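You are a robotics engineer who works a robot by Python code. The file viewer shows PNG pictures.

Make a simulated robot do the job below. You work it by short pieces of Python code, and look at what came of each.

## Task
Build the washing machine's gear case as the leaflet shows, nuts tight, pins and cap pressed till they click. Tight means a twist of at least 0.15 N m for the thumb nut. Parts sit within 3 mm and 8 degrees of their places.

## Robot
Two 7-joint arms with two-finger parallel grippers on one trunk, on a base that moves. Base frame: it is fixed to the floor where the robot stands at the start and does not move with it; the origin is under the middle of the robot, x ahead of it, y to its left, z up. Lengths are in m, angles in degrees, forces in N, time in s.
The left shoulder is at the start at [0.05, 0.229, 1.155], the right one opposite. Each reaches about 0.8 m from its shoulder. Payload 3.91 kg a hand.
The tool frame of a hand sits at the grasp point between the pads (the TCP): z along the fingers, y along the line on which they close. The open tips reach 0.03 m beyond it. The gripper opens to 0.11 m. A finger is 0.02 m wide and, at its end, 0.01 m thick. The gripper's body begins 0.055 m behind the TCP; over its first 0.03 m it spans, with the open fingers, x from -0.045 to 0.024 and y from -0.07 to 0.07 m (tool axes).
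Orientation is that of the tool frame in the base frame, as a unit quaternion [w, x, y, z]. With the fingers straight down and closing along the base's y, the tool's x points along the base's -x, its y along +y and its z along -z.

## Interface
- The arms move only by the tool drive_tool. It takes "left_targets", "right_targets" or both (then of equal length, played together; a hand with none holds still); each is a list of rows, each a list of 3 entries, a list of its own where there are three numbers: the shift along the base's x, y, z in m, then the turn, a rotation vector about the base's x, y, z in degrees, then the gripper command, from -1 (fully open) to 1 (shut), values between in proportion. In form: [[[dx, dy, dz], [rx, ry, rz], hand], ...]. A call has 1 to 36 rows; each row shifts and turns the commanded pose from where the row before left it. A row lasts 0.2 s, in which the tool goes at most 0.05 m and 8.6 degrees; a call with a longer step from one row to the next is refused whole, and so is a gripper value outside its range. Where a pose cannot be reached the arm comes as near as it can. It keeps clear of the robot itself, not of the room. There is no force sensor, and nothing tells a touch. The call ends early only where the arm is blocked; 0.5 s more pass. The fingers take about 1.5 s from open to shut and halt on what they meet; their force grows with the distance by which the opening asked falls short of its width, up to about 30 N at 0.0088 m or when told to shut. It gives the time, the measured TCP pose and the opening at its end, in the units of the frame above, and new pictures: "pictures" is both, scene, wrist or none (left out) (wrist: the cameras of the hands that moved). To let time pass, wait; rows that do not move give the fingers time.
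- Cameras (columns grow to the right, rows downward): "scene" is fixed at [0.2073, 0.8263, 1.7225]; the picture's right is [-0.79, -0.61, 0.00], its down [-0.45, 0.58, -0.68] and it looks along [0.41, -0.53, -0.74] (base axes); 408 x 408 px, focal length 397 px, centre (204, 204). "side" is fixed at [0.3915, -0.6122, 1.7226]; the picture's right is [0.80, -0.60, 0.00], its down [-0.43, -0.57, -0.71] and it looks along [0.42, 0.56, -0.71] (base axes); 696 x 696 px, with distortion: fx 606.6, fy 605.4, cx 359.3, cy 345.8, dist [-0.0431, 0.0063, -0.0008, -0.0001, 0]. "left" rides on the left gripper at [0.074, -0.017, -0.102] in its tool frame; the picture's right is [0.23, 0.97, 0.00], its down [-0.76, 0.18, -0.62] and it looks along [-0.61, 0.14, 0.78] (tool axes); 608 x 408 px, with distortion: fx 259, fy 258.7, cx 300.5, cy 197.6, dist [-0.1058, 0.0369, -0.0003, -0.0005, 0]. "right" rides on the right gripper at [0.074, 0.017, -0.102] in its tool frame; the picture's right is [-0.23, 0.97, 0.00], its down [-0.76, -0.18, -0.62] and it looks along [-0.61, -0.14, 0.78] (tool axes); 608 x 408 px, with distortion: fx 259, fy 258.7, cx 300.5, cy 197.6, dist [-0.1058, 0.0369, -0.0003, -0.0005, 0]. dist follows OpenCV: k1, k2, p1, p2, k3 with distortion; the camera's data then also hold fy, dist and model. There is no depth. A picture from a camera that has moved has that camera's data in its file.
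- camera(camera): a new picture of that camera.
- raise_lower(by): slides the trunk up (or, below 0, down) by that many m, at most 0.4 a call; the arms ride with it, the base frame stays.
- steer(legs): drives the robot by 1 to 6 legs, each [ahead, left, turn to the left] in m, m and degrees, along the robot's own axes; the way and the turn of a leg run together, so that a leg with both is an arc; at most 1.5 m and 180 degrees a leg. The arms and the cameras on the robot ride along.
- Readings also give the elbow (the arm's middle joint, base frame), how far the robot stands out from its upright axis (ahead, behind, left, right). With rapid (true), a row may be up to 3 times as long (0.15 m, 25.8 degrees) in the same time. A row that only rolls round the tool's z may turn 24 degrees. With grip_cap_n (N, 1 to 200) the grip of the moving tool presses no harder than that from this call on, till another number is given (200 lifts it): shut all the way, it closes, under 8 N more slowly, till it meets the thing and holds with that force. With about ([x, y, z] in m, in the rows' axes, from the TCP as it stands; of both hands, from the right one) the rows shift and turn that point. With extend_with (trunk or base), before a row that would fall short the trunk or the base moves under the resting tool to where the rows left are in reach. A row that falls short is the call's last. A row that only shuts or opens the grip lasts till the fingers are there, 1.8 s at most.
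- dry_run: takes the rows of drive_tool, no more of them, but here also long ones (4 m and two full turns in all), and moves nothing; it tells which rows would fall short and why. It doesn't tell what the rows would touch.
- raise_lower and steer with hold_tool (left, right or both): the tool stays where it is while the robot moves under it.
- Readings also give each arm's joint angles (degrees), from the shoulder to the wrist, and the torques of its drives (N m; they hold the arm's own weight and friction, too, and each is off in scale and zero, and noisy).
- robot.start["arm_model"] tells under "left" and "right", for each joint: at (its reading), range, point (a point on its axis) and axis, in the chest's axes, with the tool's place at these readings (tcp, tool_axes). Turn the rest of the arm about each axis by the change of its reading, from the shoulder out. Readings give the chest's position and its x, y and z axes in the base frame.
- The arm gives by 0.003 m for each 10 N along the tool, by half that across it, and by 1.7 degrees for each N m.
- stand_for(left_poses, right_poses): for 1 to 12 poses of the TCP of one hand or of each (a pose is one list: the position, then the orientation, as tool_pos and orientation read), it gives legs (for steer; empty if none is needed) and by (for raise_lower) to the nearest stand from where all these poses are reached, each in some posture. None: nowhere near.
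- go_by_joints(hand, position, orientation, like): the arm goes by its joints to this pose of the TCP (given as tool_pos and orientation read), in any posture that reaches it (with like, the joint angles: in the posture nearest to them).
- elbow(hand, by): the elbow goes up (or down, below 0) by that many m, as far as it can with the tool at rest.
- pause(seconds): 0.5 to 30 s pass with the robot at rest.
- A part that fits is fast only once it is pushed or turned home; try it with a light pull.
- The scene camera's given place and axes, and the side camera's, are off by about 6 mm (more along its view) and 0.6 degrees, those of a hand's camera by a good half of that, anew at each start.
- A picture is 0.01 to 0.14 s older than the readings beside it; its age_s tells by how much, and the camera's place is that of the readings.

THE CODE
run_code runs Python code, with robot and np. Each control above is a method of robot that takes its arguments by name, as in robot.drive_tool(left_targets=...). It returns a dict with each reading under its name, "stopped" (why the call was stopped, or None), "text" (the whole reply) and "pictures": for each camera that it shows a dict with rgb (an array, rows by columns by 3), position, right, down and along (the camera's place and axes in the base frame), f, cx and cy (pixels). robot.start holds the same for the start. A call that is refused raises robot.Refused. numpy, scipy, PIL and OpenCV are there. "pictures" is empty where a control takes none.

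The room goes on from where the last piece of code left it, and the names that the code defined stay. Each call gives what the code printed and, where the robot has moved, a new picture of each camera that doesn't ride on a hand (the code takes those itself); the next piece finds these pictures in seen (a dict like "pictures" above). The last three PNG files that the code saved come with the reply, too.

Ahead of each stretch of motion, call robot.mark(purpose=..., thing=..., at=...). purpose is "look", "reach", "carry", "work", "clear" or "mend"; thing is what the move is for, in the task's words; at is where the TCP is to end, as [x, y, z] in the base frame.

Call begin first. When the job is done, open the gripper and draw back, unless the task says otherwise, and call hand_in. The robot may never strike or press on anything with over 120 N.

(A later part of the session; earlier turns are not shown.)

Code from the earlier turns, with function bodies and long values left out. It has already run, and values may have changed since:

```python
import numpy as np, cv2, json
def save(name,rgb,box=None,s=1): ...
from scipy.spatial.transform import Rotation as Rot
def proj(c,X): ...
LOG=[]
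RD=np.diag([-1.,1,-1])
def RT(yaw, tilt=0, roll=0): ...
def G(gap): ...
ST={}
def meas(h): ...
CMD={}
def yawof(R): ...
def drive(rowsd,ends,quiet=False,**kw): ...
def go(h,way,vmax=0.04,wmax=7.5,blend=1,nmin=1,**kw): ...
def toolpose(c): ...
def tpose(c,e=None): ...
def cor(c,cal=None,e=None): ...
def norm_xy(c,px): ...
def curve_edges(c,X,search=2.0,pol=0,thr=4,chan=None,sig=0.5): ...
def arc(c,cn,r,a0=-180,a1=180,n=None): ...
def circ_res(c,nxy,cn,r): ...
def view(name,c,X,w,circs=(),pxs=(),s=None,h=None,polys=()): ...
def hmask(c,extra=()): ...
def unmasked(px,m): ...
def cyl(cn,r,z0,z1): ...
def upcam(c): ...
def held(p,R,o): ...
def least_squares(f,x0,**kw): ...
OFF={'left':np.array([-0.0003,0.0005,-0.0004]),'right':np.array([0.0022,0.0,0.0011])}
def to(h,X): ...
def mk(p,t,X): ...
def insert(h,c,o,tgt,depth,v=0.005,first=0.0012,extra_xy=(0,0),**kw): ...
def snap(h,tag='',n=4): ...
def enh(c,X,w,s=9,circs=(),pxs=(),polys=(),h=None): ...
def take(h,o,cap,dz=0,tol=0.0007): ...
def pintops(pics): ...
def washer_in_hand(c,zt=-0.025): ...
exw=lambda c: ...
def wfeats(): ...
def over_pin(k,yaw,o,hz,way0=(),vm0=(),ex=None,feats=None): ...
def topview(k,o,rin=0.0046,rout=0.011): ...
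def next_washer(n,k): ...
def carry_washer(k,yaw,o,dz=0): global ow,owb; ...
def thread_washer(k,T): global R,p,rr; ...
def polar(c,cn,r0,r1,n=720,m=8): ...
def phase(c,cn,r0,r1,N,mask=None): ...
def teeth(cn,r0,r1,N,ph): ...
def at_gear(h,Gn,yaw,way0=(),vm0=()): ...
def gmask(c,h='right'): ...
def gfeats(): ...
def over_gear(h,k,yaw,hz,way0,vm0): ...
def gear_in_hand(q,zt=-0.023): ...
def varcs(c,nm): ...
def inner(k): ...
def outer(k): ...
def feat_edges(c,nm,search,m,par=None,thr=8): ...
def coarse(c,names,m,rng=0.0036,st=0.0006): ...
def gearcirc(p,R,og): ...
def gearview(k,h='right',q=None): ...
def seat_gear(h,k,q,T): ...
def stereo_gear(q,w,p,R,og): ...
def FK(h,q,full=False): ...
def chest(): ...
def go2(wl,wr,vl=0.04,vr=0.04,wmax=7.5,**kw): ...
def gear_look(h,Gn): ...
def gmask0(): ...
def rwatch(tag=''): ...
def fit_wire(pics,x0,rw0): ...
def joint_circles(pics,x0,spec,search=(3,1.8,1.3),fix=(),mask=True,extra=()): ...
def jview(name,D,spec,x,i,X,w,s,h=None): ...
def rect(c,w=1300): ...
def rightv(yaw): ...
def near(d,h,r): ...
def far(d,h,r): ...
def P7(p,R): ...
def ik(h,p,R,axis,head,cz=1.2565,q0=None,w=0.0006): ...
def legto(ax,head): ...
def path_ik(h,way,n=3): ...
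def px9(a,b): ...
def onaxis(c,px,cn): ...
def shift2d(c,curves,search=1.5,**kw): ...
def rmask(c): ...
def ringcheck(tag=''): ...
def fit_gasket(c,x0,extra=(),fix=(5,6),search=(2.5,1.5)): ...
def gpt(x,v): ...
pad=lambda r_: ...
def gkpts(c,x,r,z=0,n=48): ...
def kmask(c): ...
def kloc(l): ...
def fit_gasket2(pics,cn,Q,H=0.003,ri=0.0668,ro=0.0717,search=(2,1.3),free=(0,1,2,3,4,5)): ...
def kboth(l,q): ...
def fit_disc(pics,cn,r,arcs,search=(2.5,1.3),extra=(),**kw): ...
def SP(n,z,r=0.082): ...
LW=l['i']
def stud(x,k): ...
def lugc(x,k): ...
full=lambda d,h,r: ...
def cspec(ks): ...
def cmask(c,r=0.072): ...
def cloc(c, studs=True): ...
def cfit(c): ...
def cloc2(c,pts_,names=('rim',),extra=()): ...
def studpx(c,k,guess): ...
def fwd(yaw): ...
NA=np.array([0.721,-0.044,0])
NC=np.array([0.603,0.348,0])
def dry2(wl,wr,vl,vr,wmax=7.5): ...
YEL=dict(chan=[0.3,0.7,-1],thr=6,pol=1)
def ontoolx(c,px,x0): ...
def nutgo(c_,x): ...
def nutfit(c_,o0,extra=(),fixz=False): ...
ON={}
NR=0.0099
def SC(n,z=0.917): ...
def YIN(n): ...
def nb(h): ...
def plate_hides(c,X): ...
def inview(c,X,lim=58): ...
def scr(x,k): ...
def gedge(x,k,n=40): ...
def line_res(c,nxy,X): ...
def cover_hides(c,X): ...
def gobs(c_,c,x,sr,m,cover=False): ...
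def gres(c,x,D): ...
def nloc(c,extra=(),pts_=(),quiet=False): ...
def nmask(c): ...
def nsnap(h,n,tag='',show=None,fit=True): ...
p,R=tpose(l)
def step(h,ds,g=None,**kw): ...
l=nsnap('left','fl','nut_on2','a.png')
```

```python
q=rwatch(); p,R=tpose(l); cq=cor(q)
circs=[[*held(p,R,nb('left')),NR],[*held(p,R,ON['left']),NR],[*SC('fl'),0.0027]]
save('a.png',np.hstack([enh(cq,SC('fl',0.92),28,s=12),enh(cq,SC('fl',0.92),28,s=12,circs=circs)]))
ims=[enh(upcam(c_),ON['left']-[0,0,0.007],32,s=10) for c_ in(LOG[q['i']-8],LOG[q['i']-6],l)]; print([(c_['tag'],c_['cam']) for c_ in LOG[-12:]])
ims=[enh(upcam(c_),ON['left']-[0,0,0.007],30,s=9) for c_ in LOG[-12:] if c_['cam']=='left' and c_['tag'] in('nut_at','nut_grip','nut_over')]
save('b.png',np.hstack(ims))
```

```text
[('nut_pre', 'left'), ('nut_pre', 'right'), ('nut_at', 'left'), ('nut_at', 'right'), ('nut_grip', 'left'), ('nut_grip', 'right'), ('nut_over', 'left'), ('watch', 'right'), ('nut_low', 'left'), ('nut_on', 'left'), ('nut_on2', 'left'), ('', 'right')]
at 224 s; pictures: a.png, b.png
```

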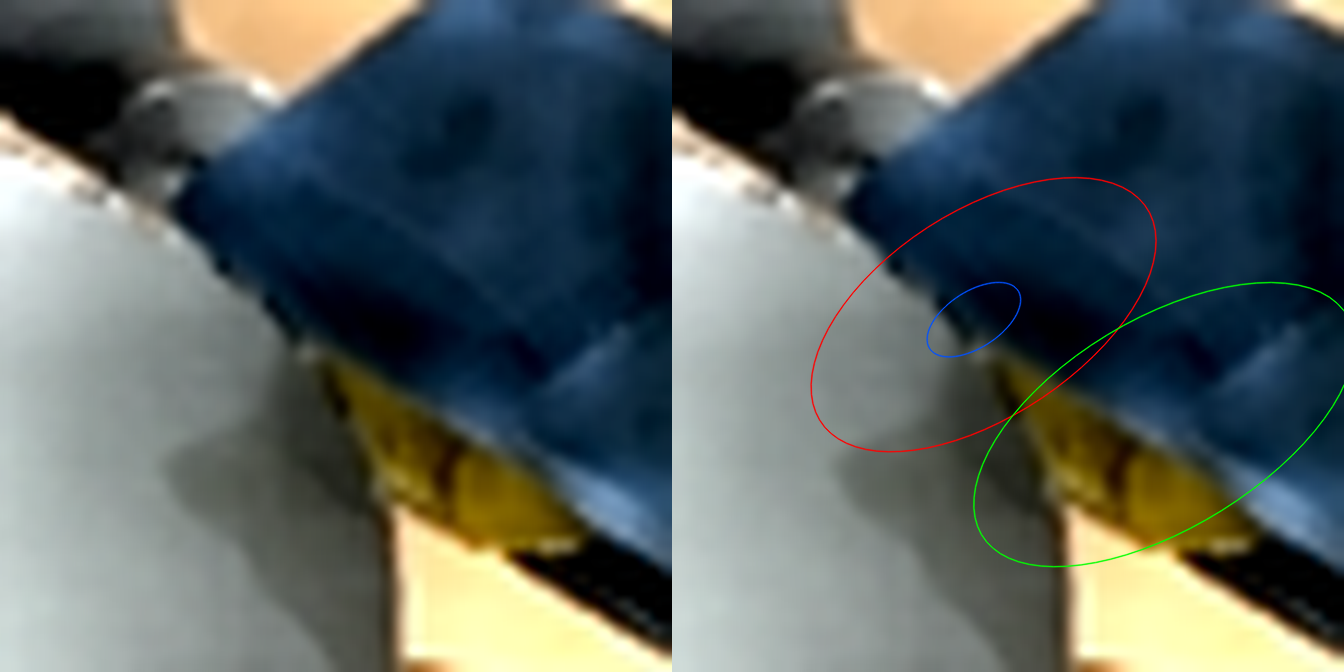

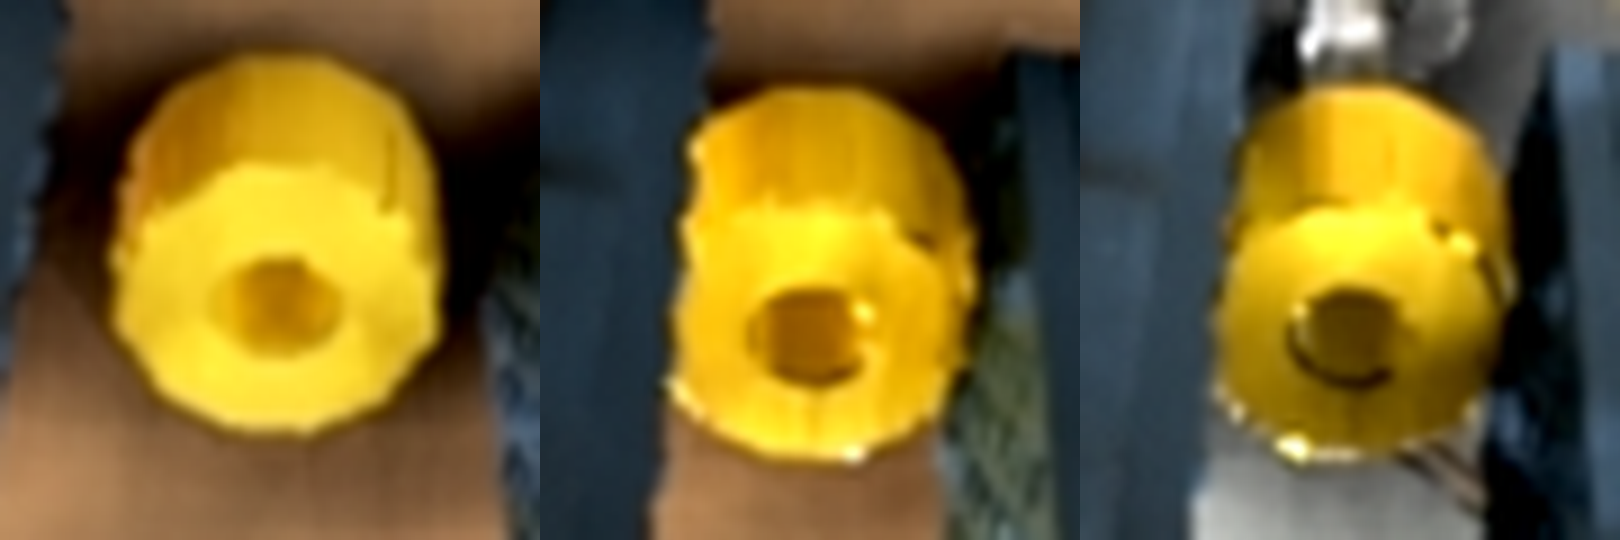

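```python
nloc(LOG[LW]); ND=np.array([0.645,0.503,0.85]); NB_=np.array([0.803,-0.38,0.85])
cand=[]
for c_ in LOG:
    if c_['cam'] not in('left','right'): continue
    cc=cor(c_); m=None
    for nm,X in(('D',ND),('B',NB_),('C',NC+[0,0,0.85]),('A',NA+[0,0,0.85])):
        if nm in 'AC' and c_['i']>=LOG[-8]['i']-2: continue
        if not inview(cc,X,55): continue
        d=X-cc['position']; u_=proj(cc,X).astype(int); m=hmask(c_) if m is None else m
        if m[u_[1]-8:u_[1]+8,u_[0]-8:u_[0]+8].any(): continue
        cand.append((round(np.degrees(np.arctan2(np.hypot(d[0],d[1]),-d[2]))),round(np.linalg.norm(d),2),nm,c_['i'],X))
cand.sort(key=lambda t:-t[0]); print([c_[:4] for c_ in cand[:30]])
sel=[t for t in cand if t[1]<0.36][:8]
ims=[enh(cor(LOG[t[3]]),t[4],18,s=10) for t in sel]; ims=[cv2.resize(i,(360,360)) for i in ims]
save('a.png',np.vstack([np.hstack(ims[:4]),np.hstack(ims[4:8])])); print([t[:4] for t in sel])
```

```text
nloc e [0.  0.2 0.4] [-0.01  0.03  0.1 ] pose-cmd [0.1 0.3 0.7] sig [0.29 0.47 0.96] ['s1:16/-0.02', 'b1:31/-0.03', 'e2:15/-0.02']
[(64, np.float64(0.87), 'B', 0), (60, np.float64(0.33), 'B', 150), (60, np.float64(0.33), 'B', 151), (58, np.float64(0.38), 'D', 103), (58, np.float64(0.41), 'D', 134), (58, np.float64(0.4), 'D', 135), (58, np.float64(0.4), 'D', 136), (58, np.float64(0.23), 'D', 163), (58, np.float64(0.23), 'D', 165), (57, np.float64(0.41), 'D', 133), (56, np.float64(0.39), 'D', 102), (56, np.float64(0.35), 'A', 119), (56, np.float64(0.37), 'D', 140), (56, np.float64(0.37), 'D', 142), (56, np.float64(0.37), 'D', 144), (56, np.float64(0.35), 'B', 149), (55, np.float64(0.41), 'D', 26), (55, np.float64(0.34), 'A', 53), (55, np.float64(0.38), 'D', 76), (55, np.float64(0.39), 'D', 100), (55, np.float64(0.42), 'D', 131), (55, np.float64(0.38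), 'D', 138), (54, np.float64(0.21), 'B', 66), (54, np.float64(0.21), 'B', 67), (54, np.float64(0.36), 'A', 118), (53, np.float64(0.41), 'D', 24), (53, np.float64(0.35), 'A', 49), (53, np.float64(0.33), 'D', 170), (53, np.float64(0.33), 'D', 171), (52, np.float64(0.35), 'A', 47)]
[(60, np.float64(0.33), 'B', 150), (60, np.float64(0.33), 'B', 151), (58, np.float64(0.23), 'D', 163), (58, np.float64(0.23), 'D', 165), (56, np.float64(0.35), 'A', 119), (56, np.float64(0.35), 'B', 149), (55, np.float64(0.34), 'A', 53), (54, np.float64(0.21), 'B', 66)]
at 224 s; pictures: a.png
```

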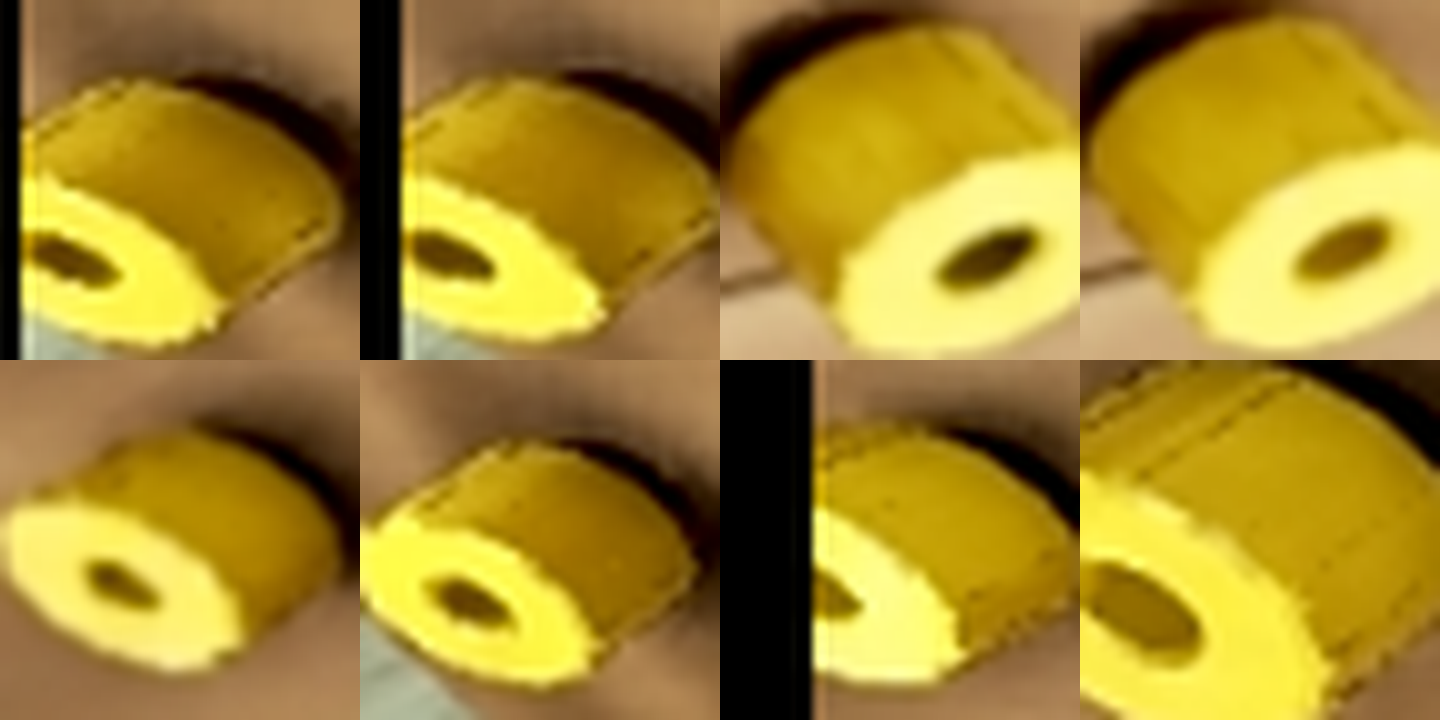

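```python
NS=[(lambda x:([x[0],x[1],x[3]],x[4]),lambda d,h,r:[(95,265)],YEL),(lambda x:([x[0],x[1],x[2]],x[4]),lambda d,h,r:[(-70,70)],YEL)]
NP={}
for nm,X in(('D',ND),('C',NC),('A',NA),('B',NB_)):
    pics=[t[3] for t in cand if t[2]==nm and t[1]<0.42 and ('e' in LOG[t[3]] or nm=='B') and LOG[t[3]].get('tag') not in('','ring_check')]
    if nm=='C': pics.append(161)
    if nm=='A': pics.append(162)
    x,e,D=joint_circles(pics,[X[0],X[1],0.843,0.857,0.0098],NS,search=(4,2.5,1.5)); NP[nm]=x; print(nm,len(pics),x.round(4),round(e,2))
print([(i,LOG[i]['tag'],LOG[i]['cam']) for i in range(158,len(LOG))])
```

```text
D 21 [0.6442 0.5032 0.845  0.8585 0.0094] 0.32
C 16 [0.6025 0.3488 0.8448 0.8577 0.0096] 0.19
A 8 [ 0.7206 -0.0447  0.8442  0.8574  0.0094] 0.34
B 6 [ 0.802  -0.3808  0.8452  0.8586  0.0094] 0.23
[(158, 'cover_down', 'right'), (159, '', 'left'), (160, 'cover_rel', 'right'), (161, 'nut_pre', 'left'), (162, 'nut_pre', 'right'), (163, 'nut_at', 'left'), (164, 'nut_at', 'right'), (165, 'nut_grip', 'left'), (166, 'nut_grip', 'right'), (167, 'nut_over', 'left'), (168, 'watch', 'right'), (169, 'nut_low', 'left'), (170, 'nut_on', 'left'), (171, 'nut_on2', 'left'), (172, '', 'right')]
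at 224 s; pictures: none, as the robot has not moved
```

```python
NH=0.0132; NR=0.0095; NT=0.0185
def nb(h): return ON[h]-[0,0,NT]
for z in(-0.0127,-0.0133): print(nutfit(l,np.array([0.0038,0,z]),fixz=True),nutfit(LOG[167],np.array([0.0038,0,z]),fixz=True))
ON['left']=nutfit(l,np.array([0.0038,0,-0.0131]),fixz=True)[0]
ON['right']=nutfit(q,np.array([0.002,0,0.858-0.8727]),fixz=True)[0]; print(ON)
p,R=tpose(l); print('off',((held(p,R,nb('left'))-SC('fl'))*1000).round(2))
circs=[[*held(p,R,ON['left']-[0,0,NH]),NR],[*held(p,R,ON['left']),NR],[*SC('fl'),0.0027]]
save('a.png',np.hstack([enh(cq,SC('fl',0.925),28,s=12,circs=circs),enh(cor(l),SC('fl',0.925),28,s=12,circs=circs)]))
```

```text
(array([ 0.0034, -0.    , -0.0127]), 0.15, 24, 20) (array([ 0.0033, -0.0001, -0.0127]), 0.14, 24, 20)
(array([ 0.0037,  0.    , -0.0133]), 0.16, 24, 20) (array([ 0.0037,  0.0001, -0.0133]), 0.14, 24, 20)
Traceback (most recent call last):
  File "code166", line 5, in <module>
    ON['right']=nutfit(q,np.array([0.002,0,0.858-0.8727]),fixz=True)[0]; print(ON)
                ~~~~~~^^^^^^^^^^^^^^^^^^^^^^^^^^^^^^^^^^^^^^^^^^^^^^
  File "code154", line 10, in nutfit
    nt,nb=norm_xy(cu,top),norm_xy(cu,bot)
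          ~~~~~~~^^^^^^^^
  File "code15", line 30, in norm_xy
    k,d=K(c); return cv2.undistortPointsIter(np.array(px,float).reshape(-1,1,2),k,d,None,None,(3,100,1e-10)).reshape(-1,2)
                     ~~~~~~~~~~~~~~~~~~~~~~~^^^^^^^^^^^^^^^^^^^^^^^^^^^^^^^^^^^^^^^^^^^^^^^^^^^^^^^^^^^^^^^^
cv2.error: OpenCV(4.12.0) /io/opencv/modules/calib3d/src/undistort.dispatch.cpp:347: error: (-215:Assertion failed) CV_IS_MAT(_src) && CV_IS_MAT(_dst) && (_src->rows == 1 || _src->cols == 1) && (_dst->rows == 1 || _dst->cols == 1) && _src->cols + _src->rows - 1 == _dst->rows + _dst->cols - 1 && (CV_MAT_TYPE(_src->type) == CV_32FC2 || CV_MAT_TYPE(_src->type) == CV_64FC2) && (CV_MAT_TYPE(_dst->type) == CV_32FC2 || CV_MAT_TYPE(_dst->type) == CV_64FC2) in function 'cvUndistortPointsInternal'
at 224 s; pictures: none, as the robot has not moved
```

```python
print(ON); p,R=tpose(l); print('off',((held(p,R,nb('left'))-SC('fl'))*1000).round(2))
circs=[[*held(p,R,ON['left']-[0,0,NH]),NR],[*held(p,R,ON['left']),NR],[*SC('fl'),0.0027]]
save('a.png',np.hstack([enh(cq,SC('fl',0.925),28,s=12,circs=circs),enh(cor(l),SC('fl',0.925),28,s=12,circs=circs)]))
o=np.array([0.002,0,-0.0147])
save('b.png',np.hstack([enh(upcam(LOG[i]),o,40,s=6,circs=[[*o,NR],[*(o-[0,0,NH]),NR]]) for i in(166,168,172)]))
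```

```text
{'left': array([ 0.0036,  0.    , -0.0131]), 'right': array([ 0.0043, -0.0002, -0.0187])}
off [-3.41 -0.18  0.26]
at 224 s; pictures: a.png, b.png
```

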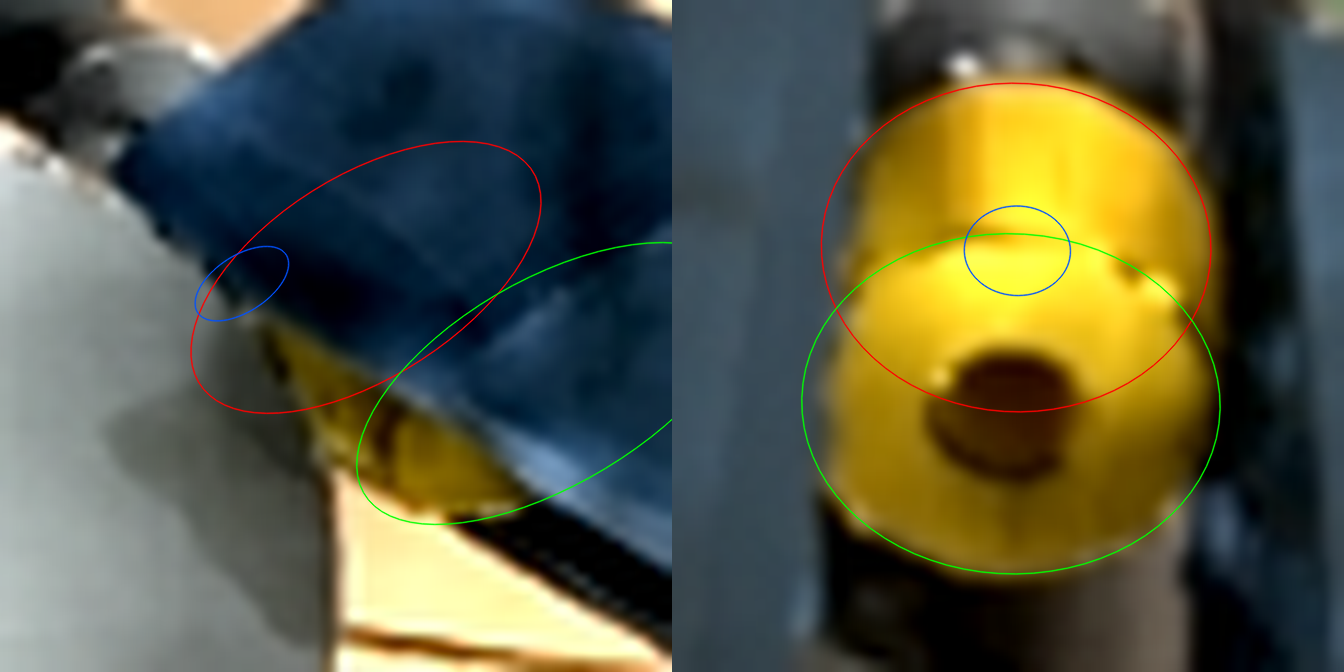

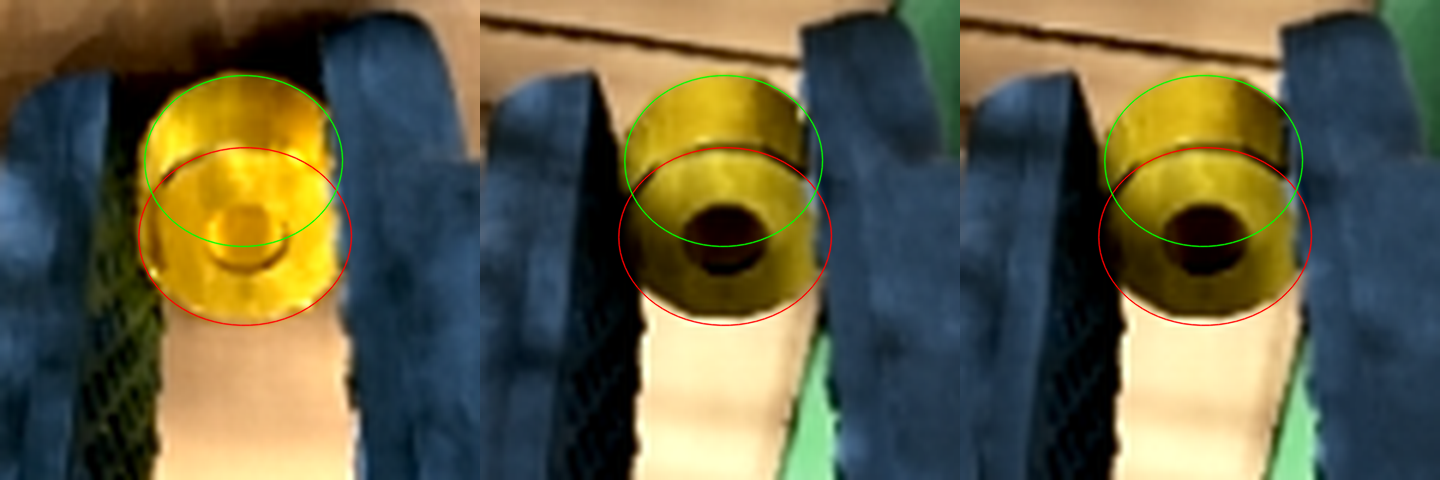

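```python
def nutfit(c_,o0,extra=(),fixz=True):
    """nut's top centre in the z-up tool frame (edges on yellowness normalised by brightness)"""
    cu=upcam(c_); im=np.asarray(c_['rgb'],float); yel=(im@[0.3,0.7,-1.2])/(im.sum(2)+25)*300; cu['rgb']=yel[...,None]; kw=dict(thr=8,pol=1)
    held_=c_['gap']<0.026; m=np.zeros(yel.shape,bool) if held_ else hmask(c_,extra); x=np.array(o0,float)
    for sr in(3,1.8,1.3):
        top=unmasked(curve_edges(cu,arc(cu,x,NR,*((140,220) if held_ else (88,272)),n=24),sr,**kw),m); bot=unmasked(curve_edges(cu,arc(cu,x-[0,0,NH],NR,*((-40,40) if held_ else (-75,75)),n=20),sr,**kw),m)
        if len(top)<4 or len(bot)<4: return np.array(o0),9,len(top),len(bot)
        nt,nb_=norm_xy(cu,top),norm_xy(cu,bot)
        f=lambda y:np.r_[circ_res(cu,nt,y,NR),circ_res(cu,nb_,y-[0,0,NH],NR),(y[2]-o0[2])/(0.00002 if fixz else 0.001)*0.3]
        s=least_squares(f,x,loss='soft_l1',f_scale=0.3,x_scale=0.001); x=s.x
    return x,round(float(np.median(np.abs(s.fun))),2),len(top),len(bot)
for i in(165,167,169,171): print(i,nutfit(LOG[i],ON['left']))
for i in(166,168,172): print(i,nutfit(LOG[i],np.array([0.0015,0,-0.0147])))
ON['right']=nutfit(LOG[168],np.array([0.0015,0,-0.0147]))[0]
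R1=RT(YIN('fl')+16); p,R=tpose(l); OFF['left']=np.array([0.0001,0.0001,-0.0007])
pT=SC('fl',0.9183)-R1@RD@nb('left')
mk('mend','thumb nut',pT)
go('left',[(CMD['left'][0]+[0,0,0.002],None,None),(to('left',pT),R1,None)],vmax=0.003,wmax=4,quiet=True)
def nsnap(h,n,tag='',show=None,fit=True):
    c=snap(h,tag); p,R,pxs=nloc(c,nmask(c),quiet=True); OFF[h]=p-c['cp']
    o=ON[h]; s_=''
    if fit:
        o2,e,n1,n2=nutfit(c,ON[h]); s_=f'in hand {(o2*1000).round(2)} {e}'
    print(h,'nut bottom off stud top',((held(p,R,nb(h))-SC(n))*1000).round(2),'pose-cmd',(OFF[h]*1000).round(1),'yaw',round((yawof(R)-YIN(n)+180)%360-180,1),'gap',ST[h+'_finger_gap'],s_,'tq',ST[h+'_joint torques'],'t',ST['time_s'])
    if show: view(show,cor(c),SC(n,0.915),45,[[*held(p,R,ON[h]-[0,0,NH]),NR],[*held(p,R,ON[h]),NR],[*SC(n),0.0027]],s=9)
    return c
l=nsnap('left','fl','nut_low2','a.png')
```

```text
165 (array([ 0.0024, -0.0003, -0.0131]), 0.17, 23, 20)
167 (array([ 0.0027,  0.0001, -0.0131]), 0.25, 23, 19)
169 (array([ 0.0041, -0.0017, -0.0131]), 0.41, 13, 15)
171 (array([ 0.0043, -0.0018, -0.0131]), 0.35, 16, 14)
166 (array([ 0.0008, -0.0001, -0.0147]), 0.35, 22, 20)
168 (array([ 0.0015,  0.0005, -0.0147]), 0.5, 24, 20)
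172 (array([ 0.0015,  0.0001, -0.0147]), 0.57, 24, 20)
left nut bottom off stud top [1.01 1.51 1.49] pose-cmd [ 1.1  1.5 -0.5] yaw 16.1 gap 0.0177 in hand [  4.12  -2.02 -13.1 ] 0.34 tq [10.4, 1.15, 5.61, 1.75, 0.0, 0.16, 0.11] t 224.6
at 225 s; pictures: scene, side, a.png
```

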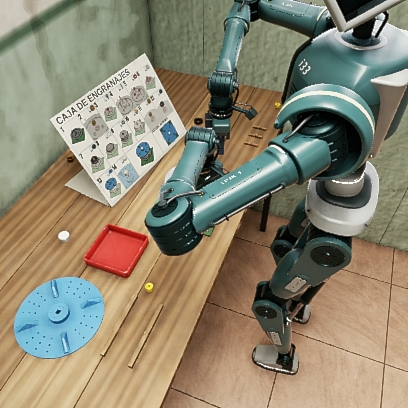

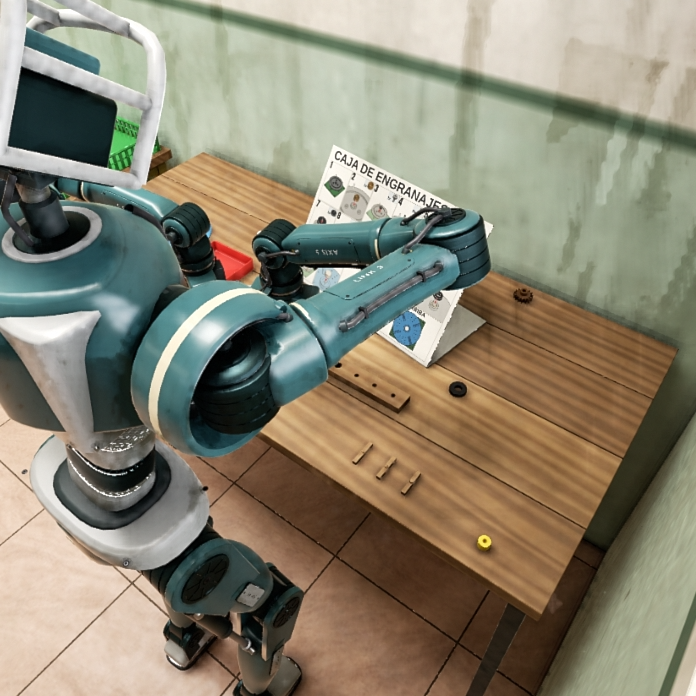

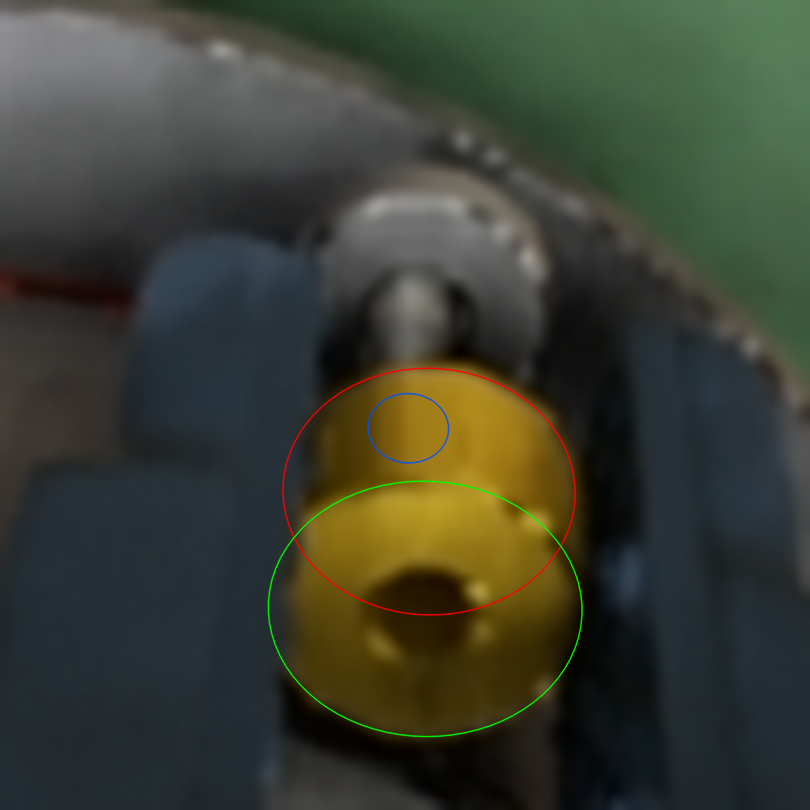

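```python
def nutfit(c_,o0,extra=(),fixz=True,w_hole=1):
    """nut's top centre in the z-up tool frame: head outline by colour edges"""
    cu=upcam(c_); kw=dict(thr=5); held_=c_['gap']<0.026; m=np.zeros(c_['rgb'].shape[:2],bool) if held_ else hmask(c_,extra); x=np.array(o0,float)
    im=np.asarray(c_['rgb'],float)
    for sr in(2.5,1.6,1.2):
        top=unmasked(curve_edges(cu,arc(cu,x,NR,*((140,220) if held_ else (88,272)),n=24),sr,**kw),m); bot=unmasked(curve_edges(cu,arc(cu,x-[0,0,NH],NR,*((-40,40) if held_ else (-75,75)),n=20),sr,**kw),m)
        hole=curve_edges(cu,arc(cu,x,0.0032,n=24),sr,thr=5,pol=-1)
        T_=[(norm_xy(cu,px),dz,r_) for px,dz,r_ in((top,0,NR),(bot,NH,NR),(hole,0,0.0032)) if len(px)>4]
        if len(T_)<2: return np.array(o0),9,len(top),len(bot)
        f=lambda y:np.concatenate([circ_res(cu,n,y-[0,0,dz],r_) for n,dz,r_ in T_]+[[(y[2]-o0[2])/(0.00002 if fixz else 0.001)*0.3]])
        s=least_squares(f,x,loss='soft_l1',f_scale=0.3,x_scale=0.001); x=s.x
    return x,round(float(np.median(np.abs(s.fun))),2),len(top),len(bot)
for i in(165,167,169,171,173): print(i,nutfit(LOG[i],ON['left']))
for i in(166,168,172): print(i,nutfit(LOG[i],np.array([0.0015,0,-0.0147])))
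ON['left']=np.mean([nutfit(LOG[i],ON['left'])[0] for i in(167,169,171,173)],0); ON['right']=np.mean([nutfit(LOG[i],np.array([0.0015,0,-0.0147]))[0] for i in(168,172)],0); print(ON)
p,R=tpose(l); d=SC('fl')-held(p,R,nb('left')); print(d)
mk('carry','thumb nut',CMD['left'][0]+d-[0,0,0.003])
step('left',[[d[0],d[1],-0.0003],[0,0,-0.002],[0,0,-0.002]])
l=nsnap('left','fl','nut_on3','a.png')
```

```text
165 (array([ 0.0037, -0.0003, -0.0131]), 0.23, 24, 20)
167 (array([ 0.0034,  0.0001, -0.0131]), 0.26, 23, 20)
169 (array([ 0.0036, -0.    , -0.0131]), 0.28, 24, 20)
171 (array([ 0.0036, -0.0001, -0.0131]), 0.33, 24, 20)
173 (array([ 0.0036, -0.0001, -0.0131]), 0.27, 24, 20)
166 (array([ 0.0017,  0.0004, -0.0147]), 0.33, 24, 20)
168 (array([ 0.0013,  0.0002, -0.0147]), 0.2, 24, 15)
172 (array([ 0.0013,  0.0002, -0.0147]), 0.2, 24, 14)
{'left': array([ 0.0036, -0.    , -0.0131]), 'right': array([ 0.0013,  0.0002, -0.0147])}
[-0.001  -0.0015 -0.0015]
left nut bottom off stud top [ 0.2  -0.79 -2.17] pose-cmd [1.3 0.7 0.1] yaw 16.2 gap 0.0177 in hand [  3.52   0.11 -13.09] 0.27 tq [9.61, 1.72, 5.13, 1.85, -0.2, -0.08, 0.01] t 225.5
at 226 s; pictures: scene, side, a.png
```

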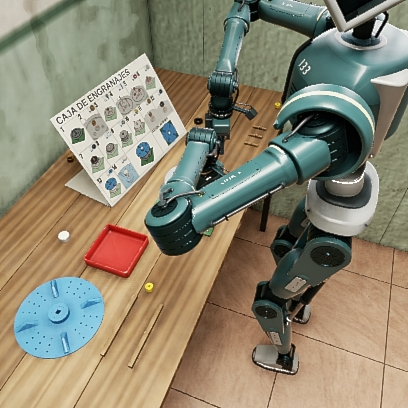

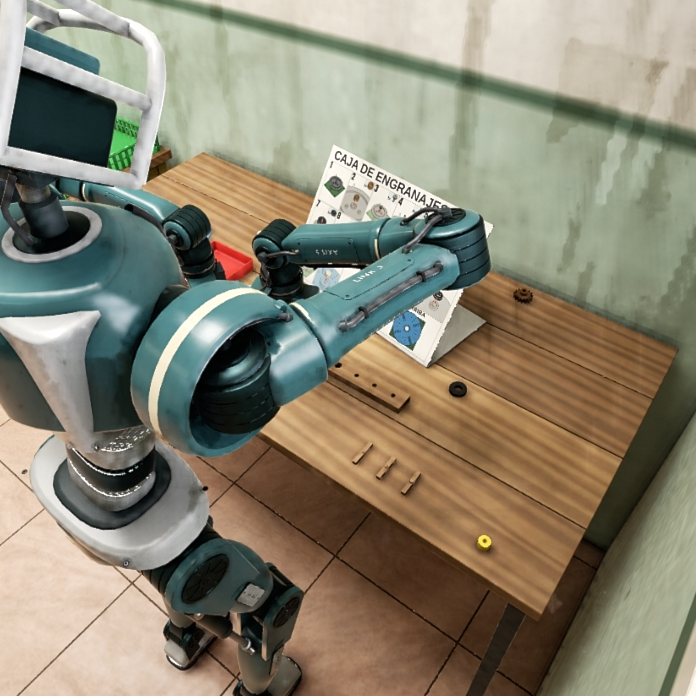

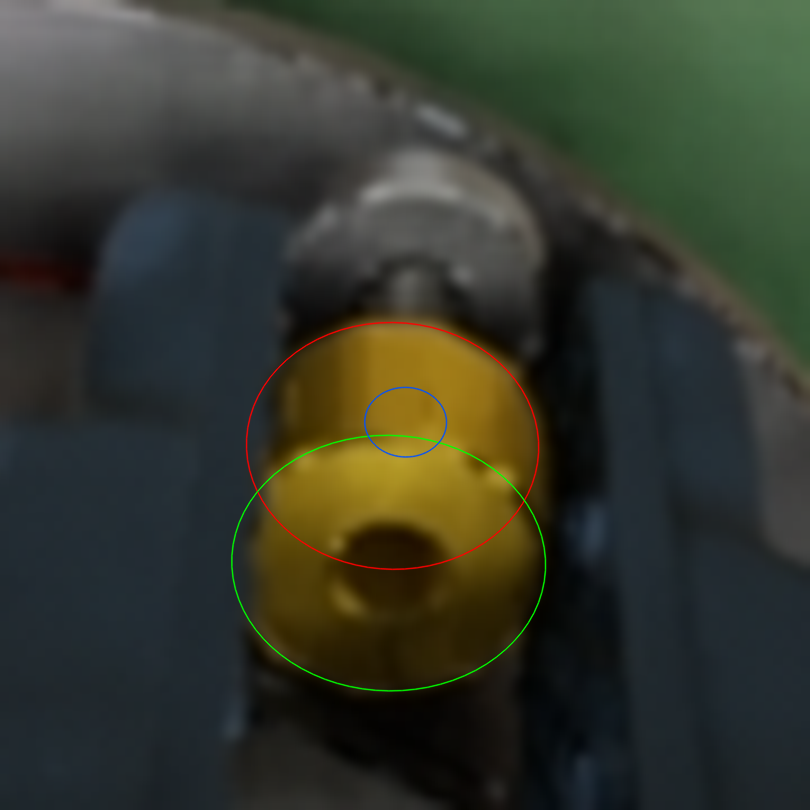

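```python
step('left',[[-0.0002,0.0006,-0.001],[0,0,-0.0015],[0,0,-0.001]])
l=nsnap('left','fl','nut_on4','a.png')
```

```text
left nut bottom off stud top [-0.36 -0.13 -5.58] pose-cmd [0.9 0.8 0.2] yaw 16.1 gap 0.0177 in hand [  3.55  -0.06 -13.09] 0.37 tq [9.47, 1.8, 5.05, 1.84, -0.13, 0.02, 0.04] t 226.3
at 226 s; pictures: scene, side, a.png
```

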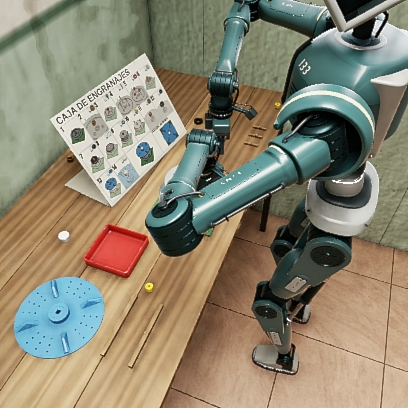

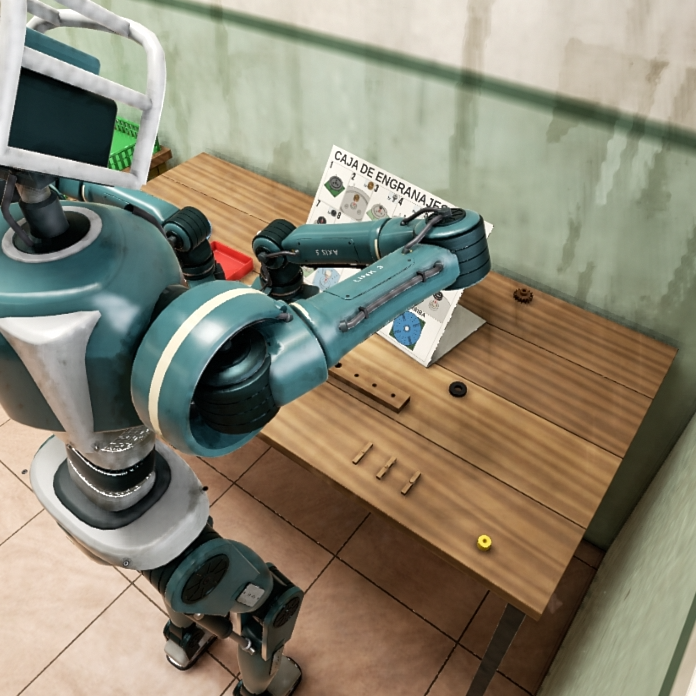

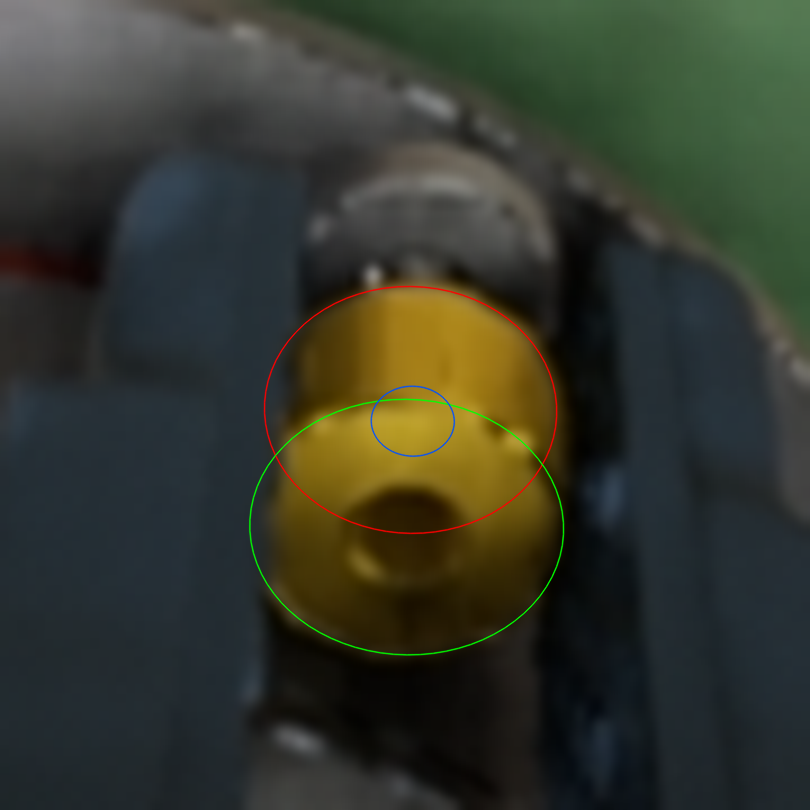

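```python
step('left',[[0.0002,0.0001,-0.0015],[0,0,-0.002],[0,0,-0.0015]])
l=nsnap('left','fl','nut_on5','a.png')
```

```text
left nut bottom off stud top [ -0.43  -0.27 -10.45] pose-cmd [0.5 0.5 0.3] yaw 16.2 gap 0.0177 in hand [  3.57  -0.16 -13.09] 0.33 tq [9.19, 1.07, 4.76, 1.87, 0.46, 0.27, 0.06] t 227.2
at 227 s; pictures: scene, side, a.png
```

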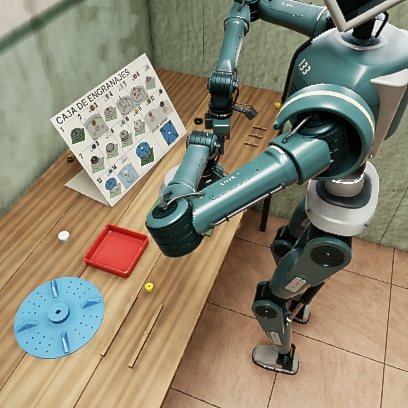

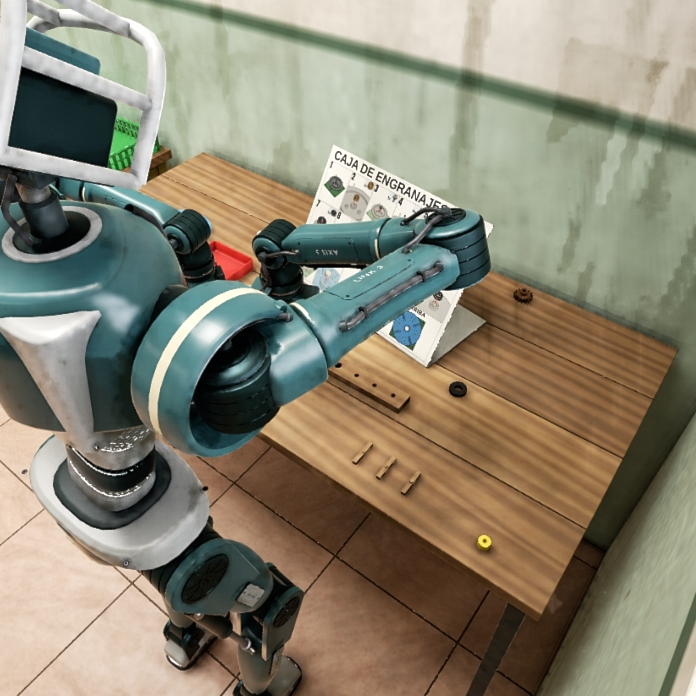

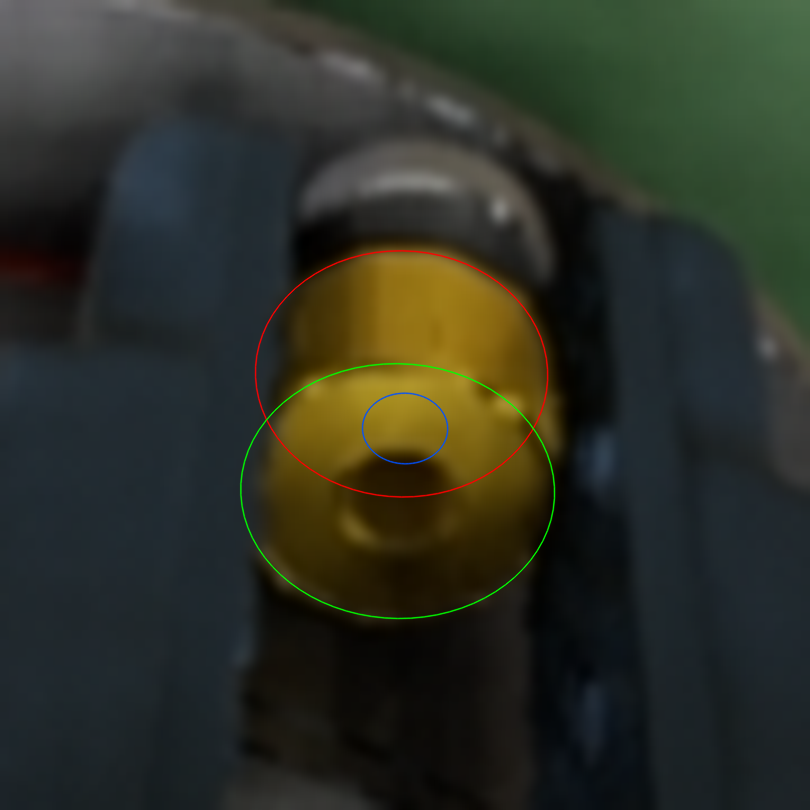

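```python
step('left',[[0.0002,0.0001,-0.0015],[0,0,-0.0015],[0,0,-0.0015]])
l=nsnap('left','fl','nut_on6','a.png')
```

```text
left nut bottom off stud top [ -0.06  -0.13 -11.65] pose-cmd [0.8 0.6 3.6] yaw 16.2 gap 0.0177 in hand [  3.54  -0.23 -13.09] 0.32 tq [6.33, 0.67, 3.07, 0.13, -0.16, -0.3, -0.01] t 228.0
at 228 s; pictures: scene, side, a.png
```

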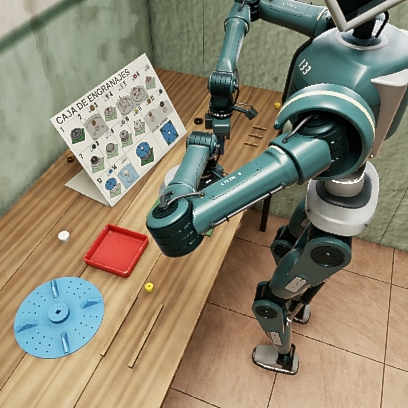

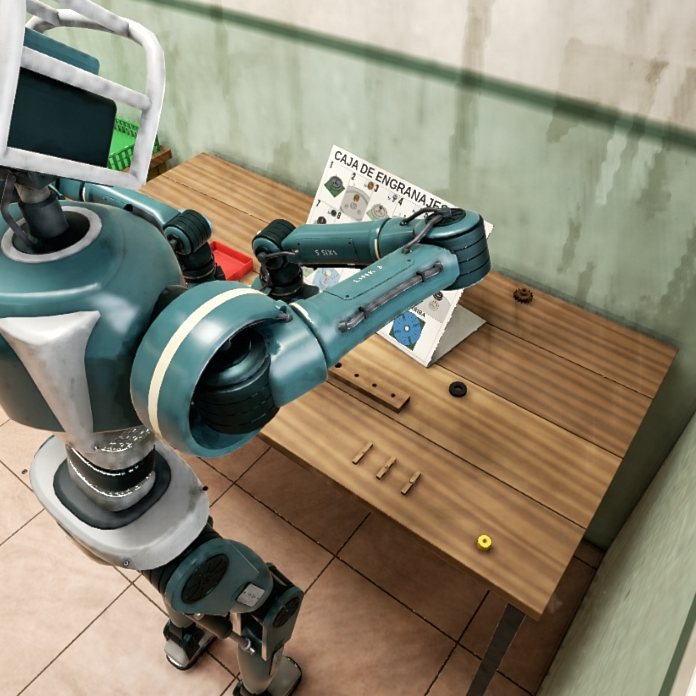

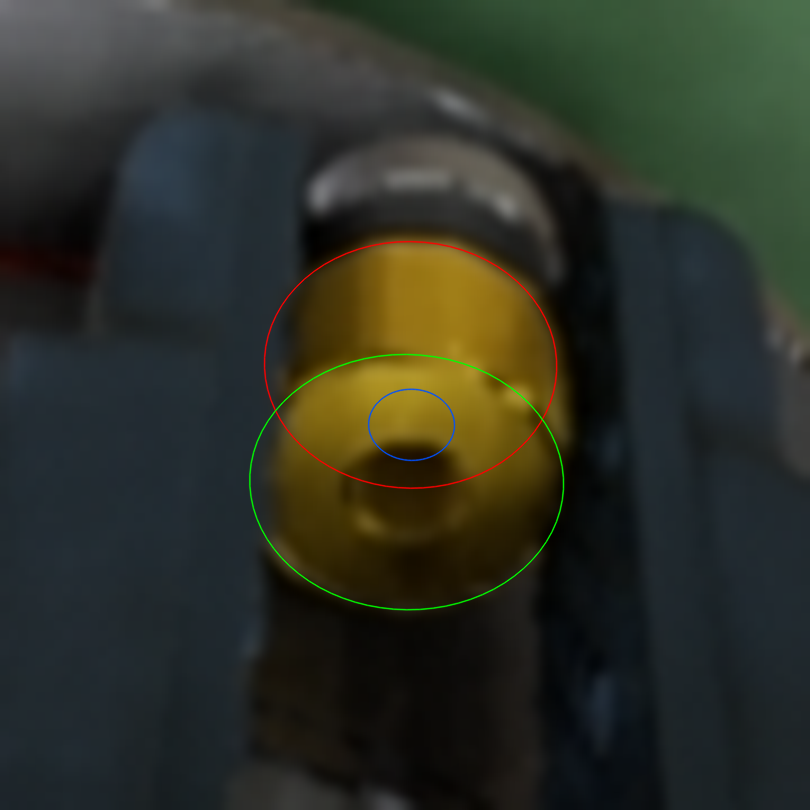

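```python
def arcrows(h,ox,a0,a1,n,g,dz=0,yin=0,ox1=None,g1=None):
    """rows that turn the tool about a point ox ahead of the TCP, from yaw yin+a0 to yin+a1"""
    rows=[]; ox1=ox if ox1 is None else ox1; g1=g if g1 is None else g1; tot=np.zeros(3)
    for k in range(n):
        s0,s1=k/n,(k+1)/n
        d=(ox+(ox1-ox)*s0)*fwd(yin+a0+(a1-a0)*s0)-(ox+(ox1-ox)*s1)*fwd(yin+a0+(a1-a0)*s1)+[0,0,dz/n]; tot+=d
        rows.append([[float(x) for x in d],[0,0,float((a1-a0)/n)],float(g+(g1-g)*s1)])
    return rows
def runrows(rd,**kw):
    ends={}
    for h,rows in rd.items():
        p,R=CMD[h][0].copy(),CMD[h][1].copy()
        for r_ in rows: p=p+r_[0]; R=Rot.from_rotvec(r_[1],degrees=True).as_matrix()@R
        ends[h]=[p,R,rows[-1][2]]
    return drive(dict(rd),ends,quiet=True,**kw)
mk('work','thumb nut',CMD['left'][0])
runrows({'left':[[[0,0,0.0017],[0,0,0],1]]+arcrows('left',0.0036,16,-16,4,1,0,YIN('fl'))})
l=nsnap('left','fl','nut_tw1','a.png')
```

```text
left nut bottom off stud top [ -0.02  -0.07 -12.41] pose-cmd [0.8 0.8 1.2] yaw -15.6 gap 0.0177 in hand [  3.66  -0.24 -13.09] 0.17 tq [8.49, 1.1, 3.81, 1.21, 0.09, -0.19, -0.01] t 229.5
at 229 s; pictures: scene, side, a.png
```

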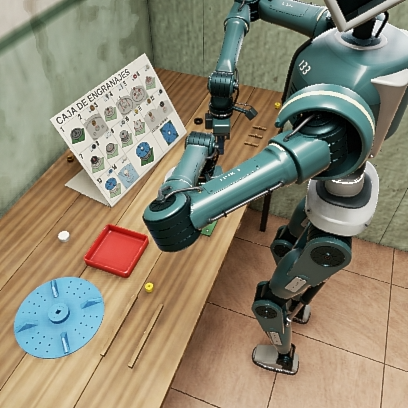

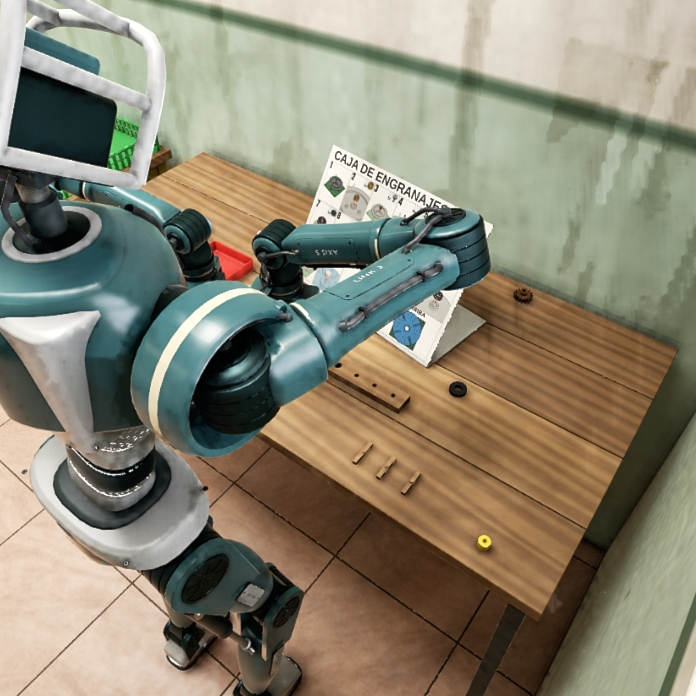

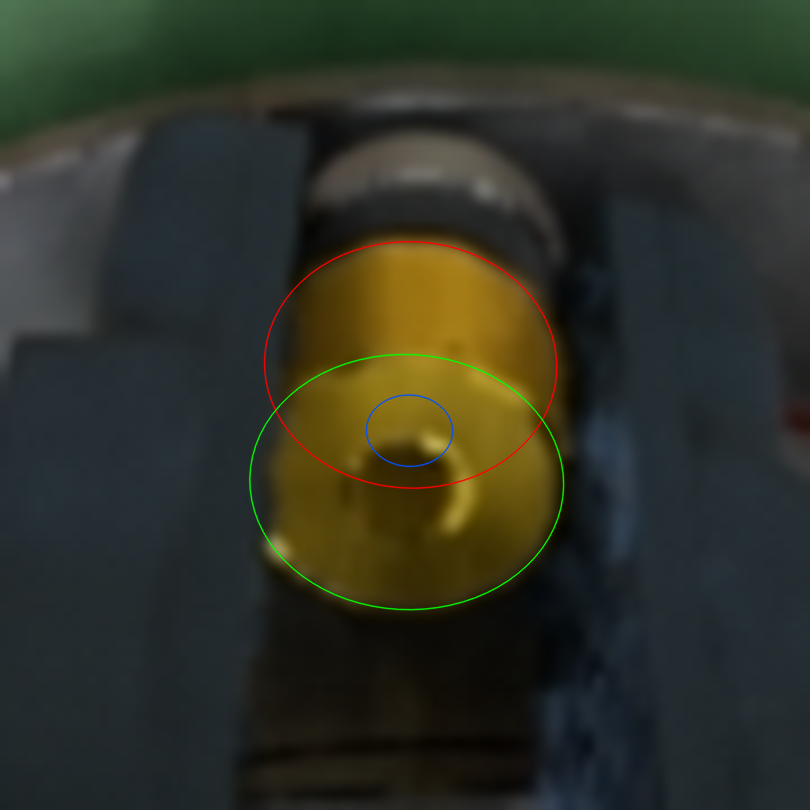

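```python
GO=G(0.0215); SA=21; OX=0.006
def still(g): return [[0,0,0],[0,0,0],float(g)]
def cycle(h,n,a_from=-SA,ox_from=OX,up=0.0007,a1=-SA,dxy=(0,0)):
    y=YIN(n); back=arcrows(h,ox_from,a_from,SA,3,GO,up,y,ox1=OX)
    back[0][0][0]+=dxy[0]; back[0][0][1]+=dxy[1]
    return [still(GO)]+back+[still(1)]+arcrows(h,OX,SA,a1,3,1,-0.0007,y)
def nstate(h,n,tag='',show=None):
    """nut on its stud: height from the picture (its axis is the stud's), and the hand's place about it"""
    c=snap(h,tag); p_,R_=toolpose(c); p,R,_=nloc(c,[cyl(SC(n),0.012,0.905,0.926)],quiet=True); cc=cor(c); OFF[h]=p-c['cp']
    z=NZ.get(n,0.923)
    for sr in(2.5,1.4):
        cn=SC(n,z); T_=[(px,dz,r_) for px,dz,r_ in((curve_edges(cc,arc(cc,cn,NR,140,220,24),sr,thr=5),0,NR),(curve_edges(cc,arc(cc,cn-[0,0,NH],NR,-40,40,20),sr,thr=5),NH,NR),(curve_edges(cc,arc(cc,cn,0.0032,n=24),sr,thr=5,pol=-1),0,0.0032)) if len(px)>4]
        N_=[(norm_xy(cc,px),dz,r_) for px,dz,r_ in T_]
        s=least_squares(lambda y:np.concatenate([circ_res(cc,nx,SC(n,y[0]-dz),r_) for nx,dz,r_ in N_]),np.array([z]),loss='soft_l1',f_scale=0.3,x_scale=0.001); z=s.x[0]
    NZ[n]=z; o=RD@R.T@(SC(n,z)-p); lag=(yawof(meas(h)[1])-yawof(CMD[h][1])+180)%360-180
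    print(h,n,'nut top',round(z*1000,2),'stud in tool',(o*1000).round(1),'tips',round((p[2]-0.0297)*1000,1),'yaw',round((yawof(R)-YIN(n)+180)%360-180,1),'lag',round(lag,2),'gap',ST[h+'_finger_gap'],'tq',ST[h+'_joint torques'][3:],'t',ST['time_s'],ST['stopped'])
    if show: view(show,cc,SC(n,0.915),60,[[*SC(n,z-NH),NR],[*SC(n,z),NR]],s=7)
    return c,o
NZ={}
l,o=nstate('left','fl')
runrows({'left':cycle('left','fl',-16,0.0036,up=0.0036)},rapid=True)
l,o=nstate('left','fl','tw','a.png')
```

```text
left fl nut top 923.12 stud in tool [  3.6   0.  -13. ] tips 906.5 yaw -15.6 lag 0.24 gap 0.0177 tq [1.21, 0.09, -0.19, -0.01] t 229.5 None
left fl nut top 923.21 stud in tool [  6.   -0.1 -14.8] tips 908.3 yaw -20.9 lag -0.04 gap 0.0185 tq [0.41, -0.61, 0.44, 0.01] t 231.9 None
at 232 s; pictures: scene, side, a.png
```

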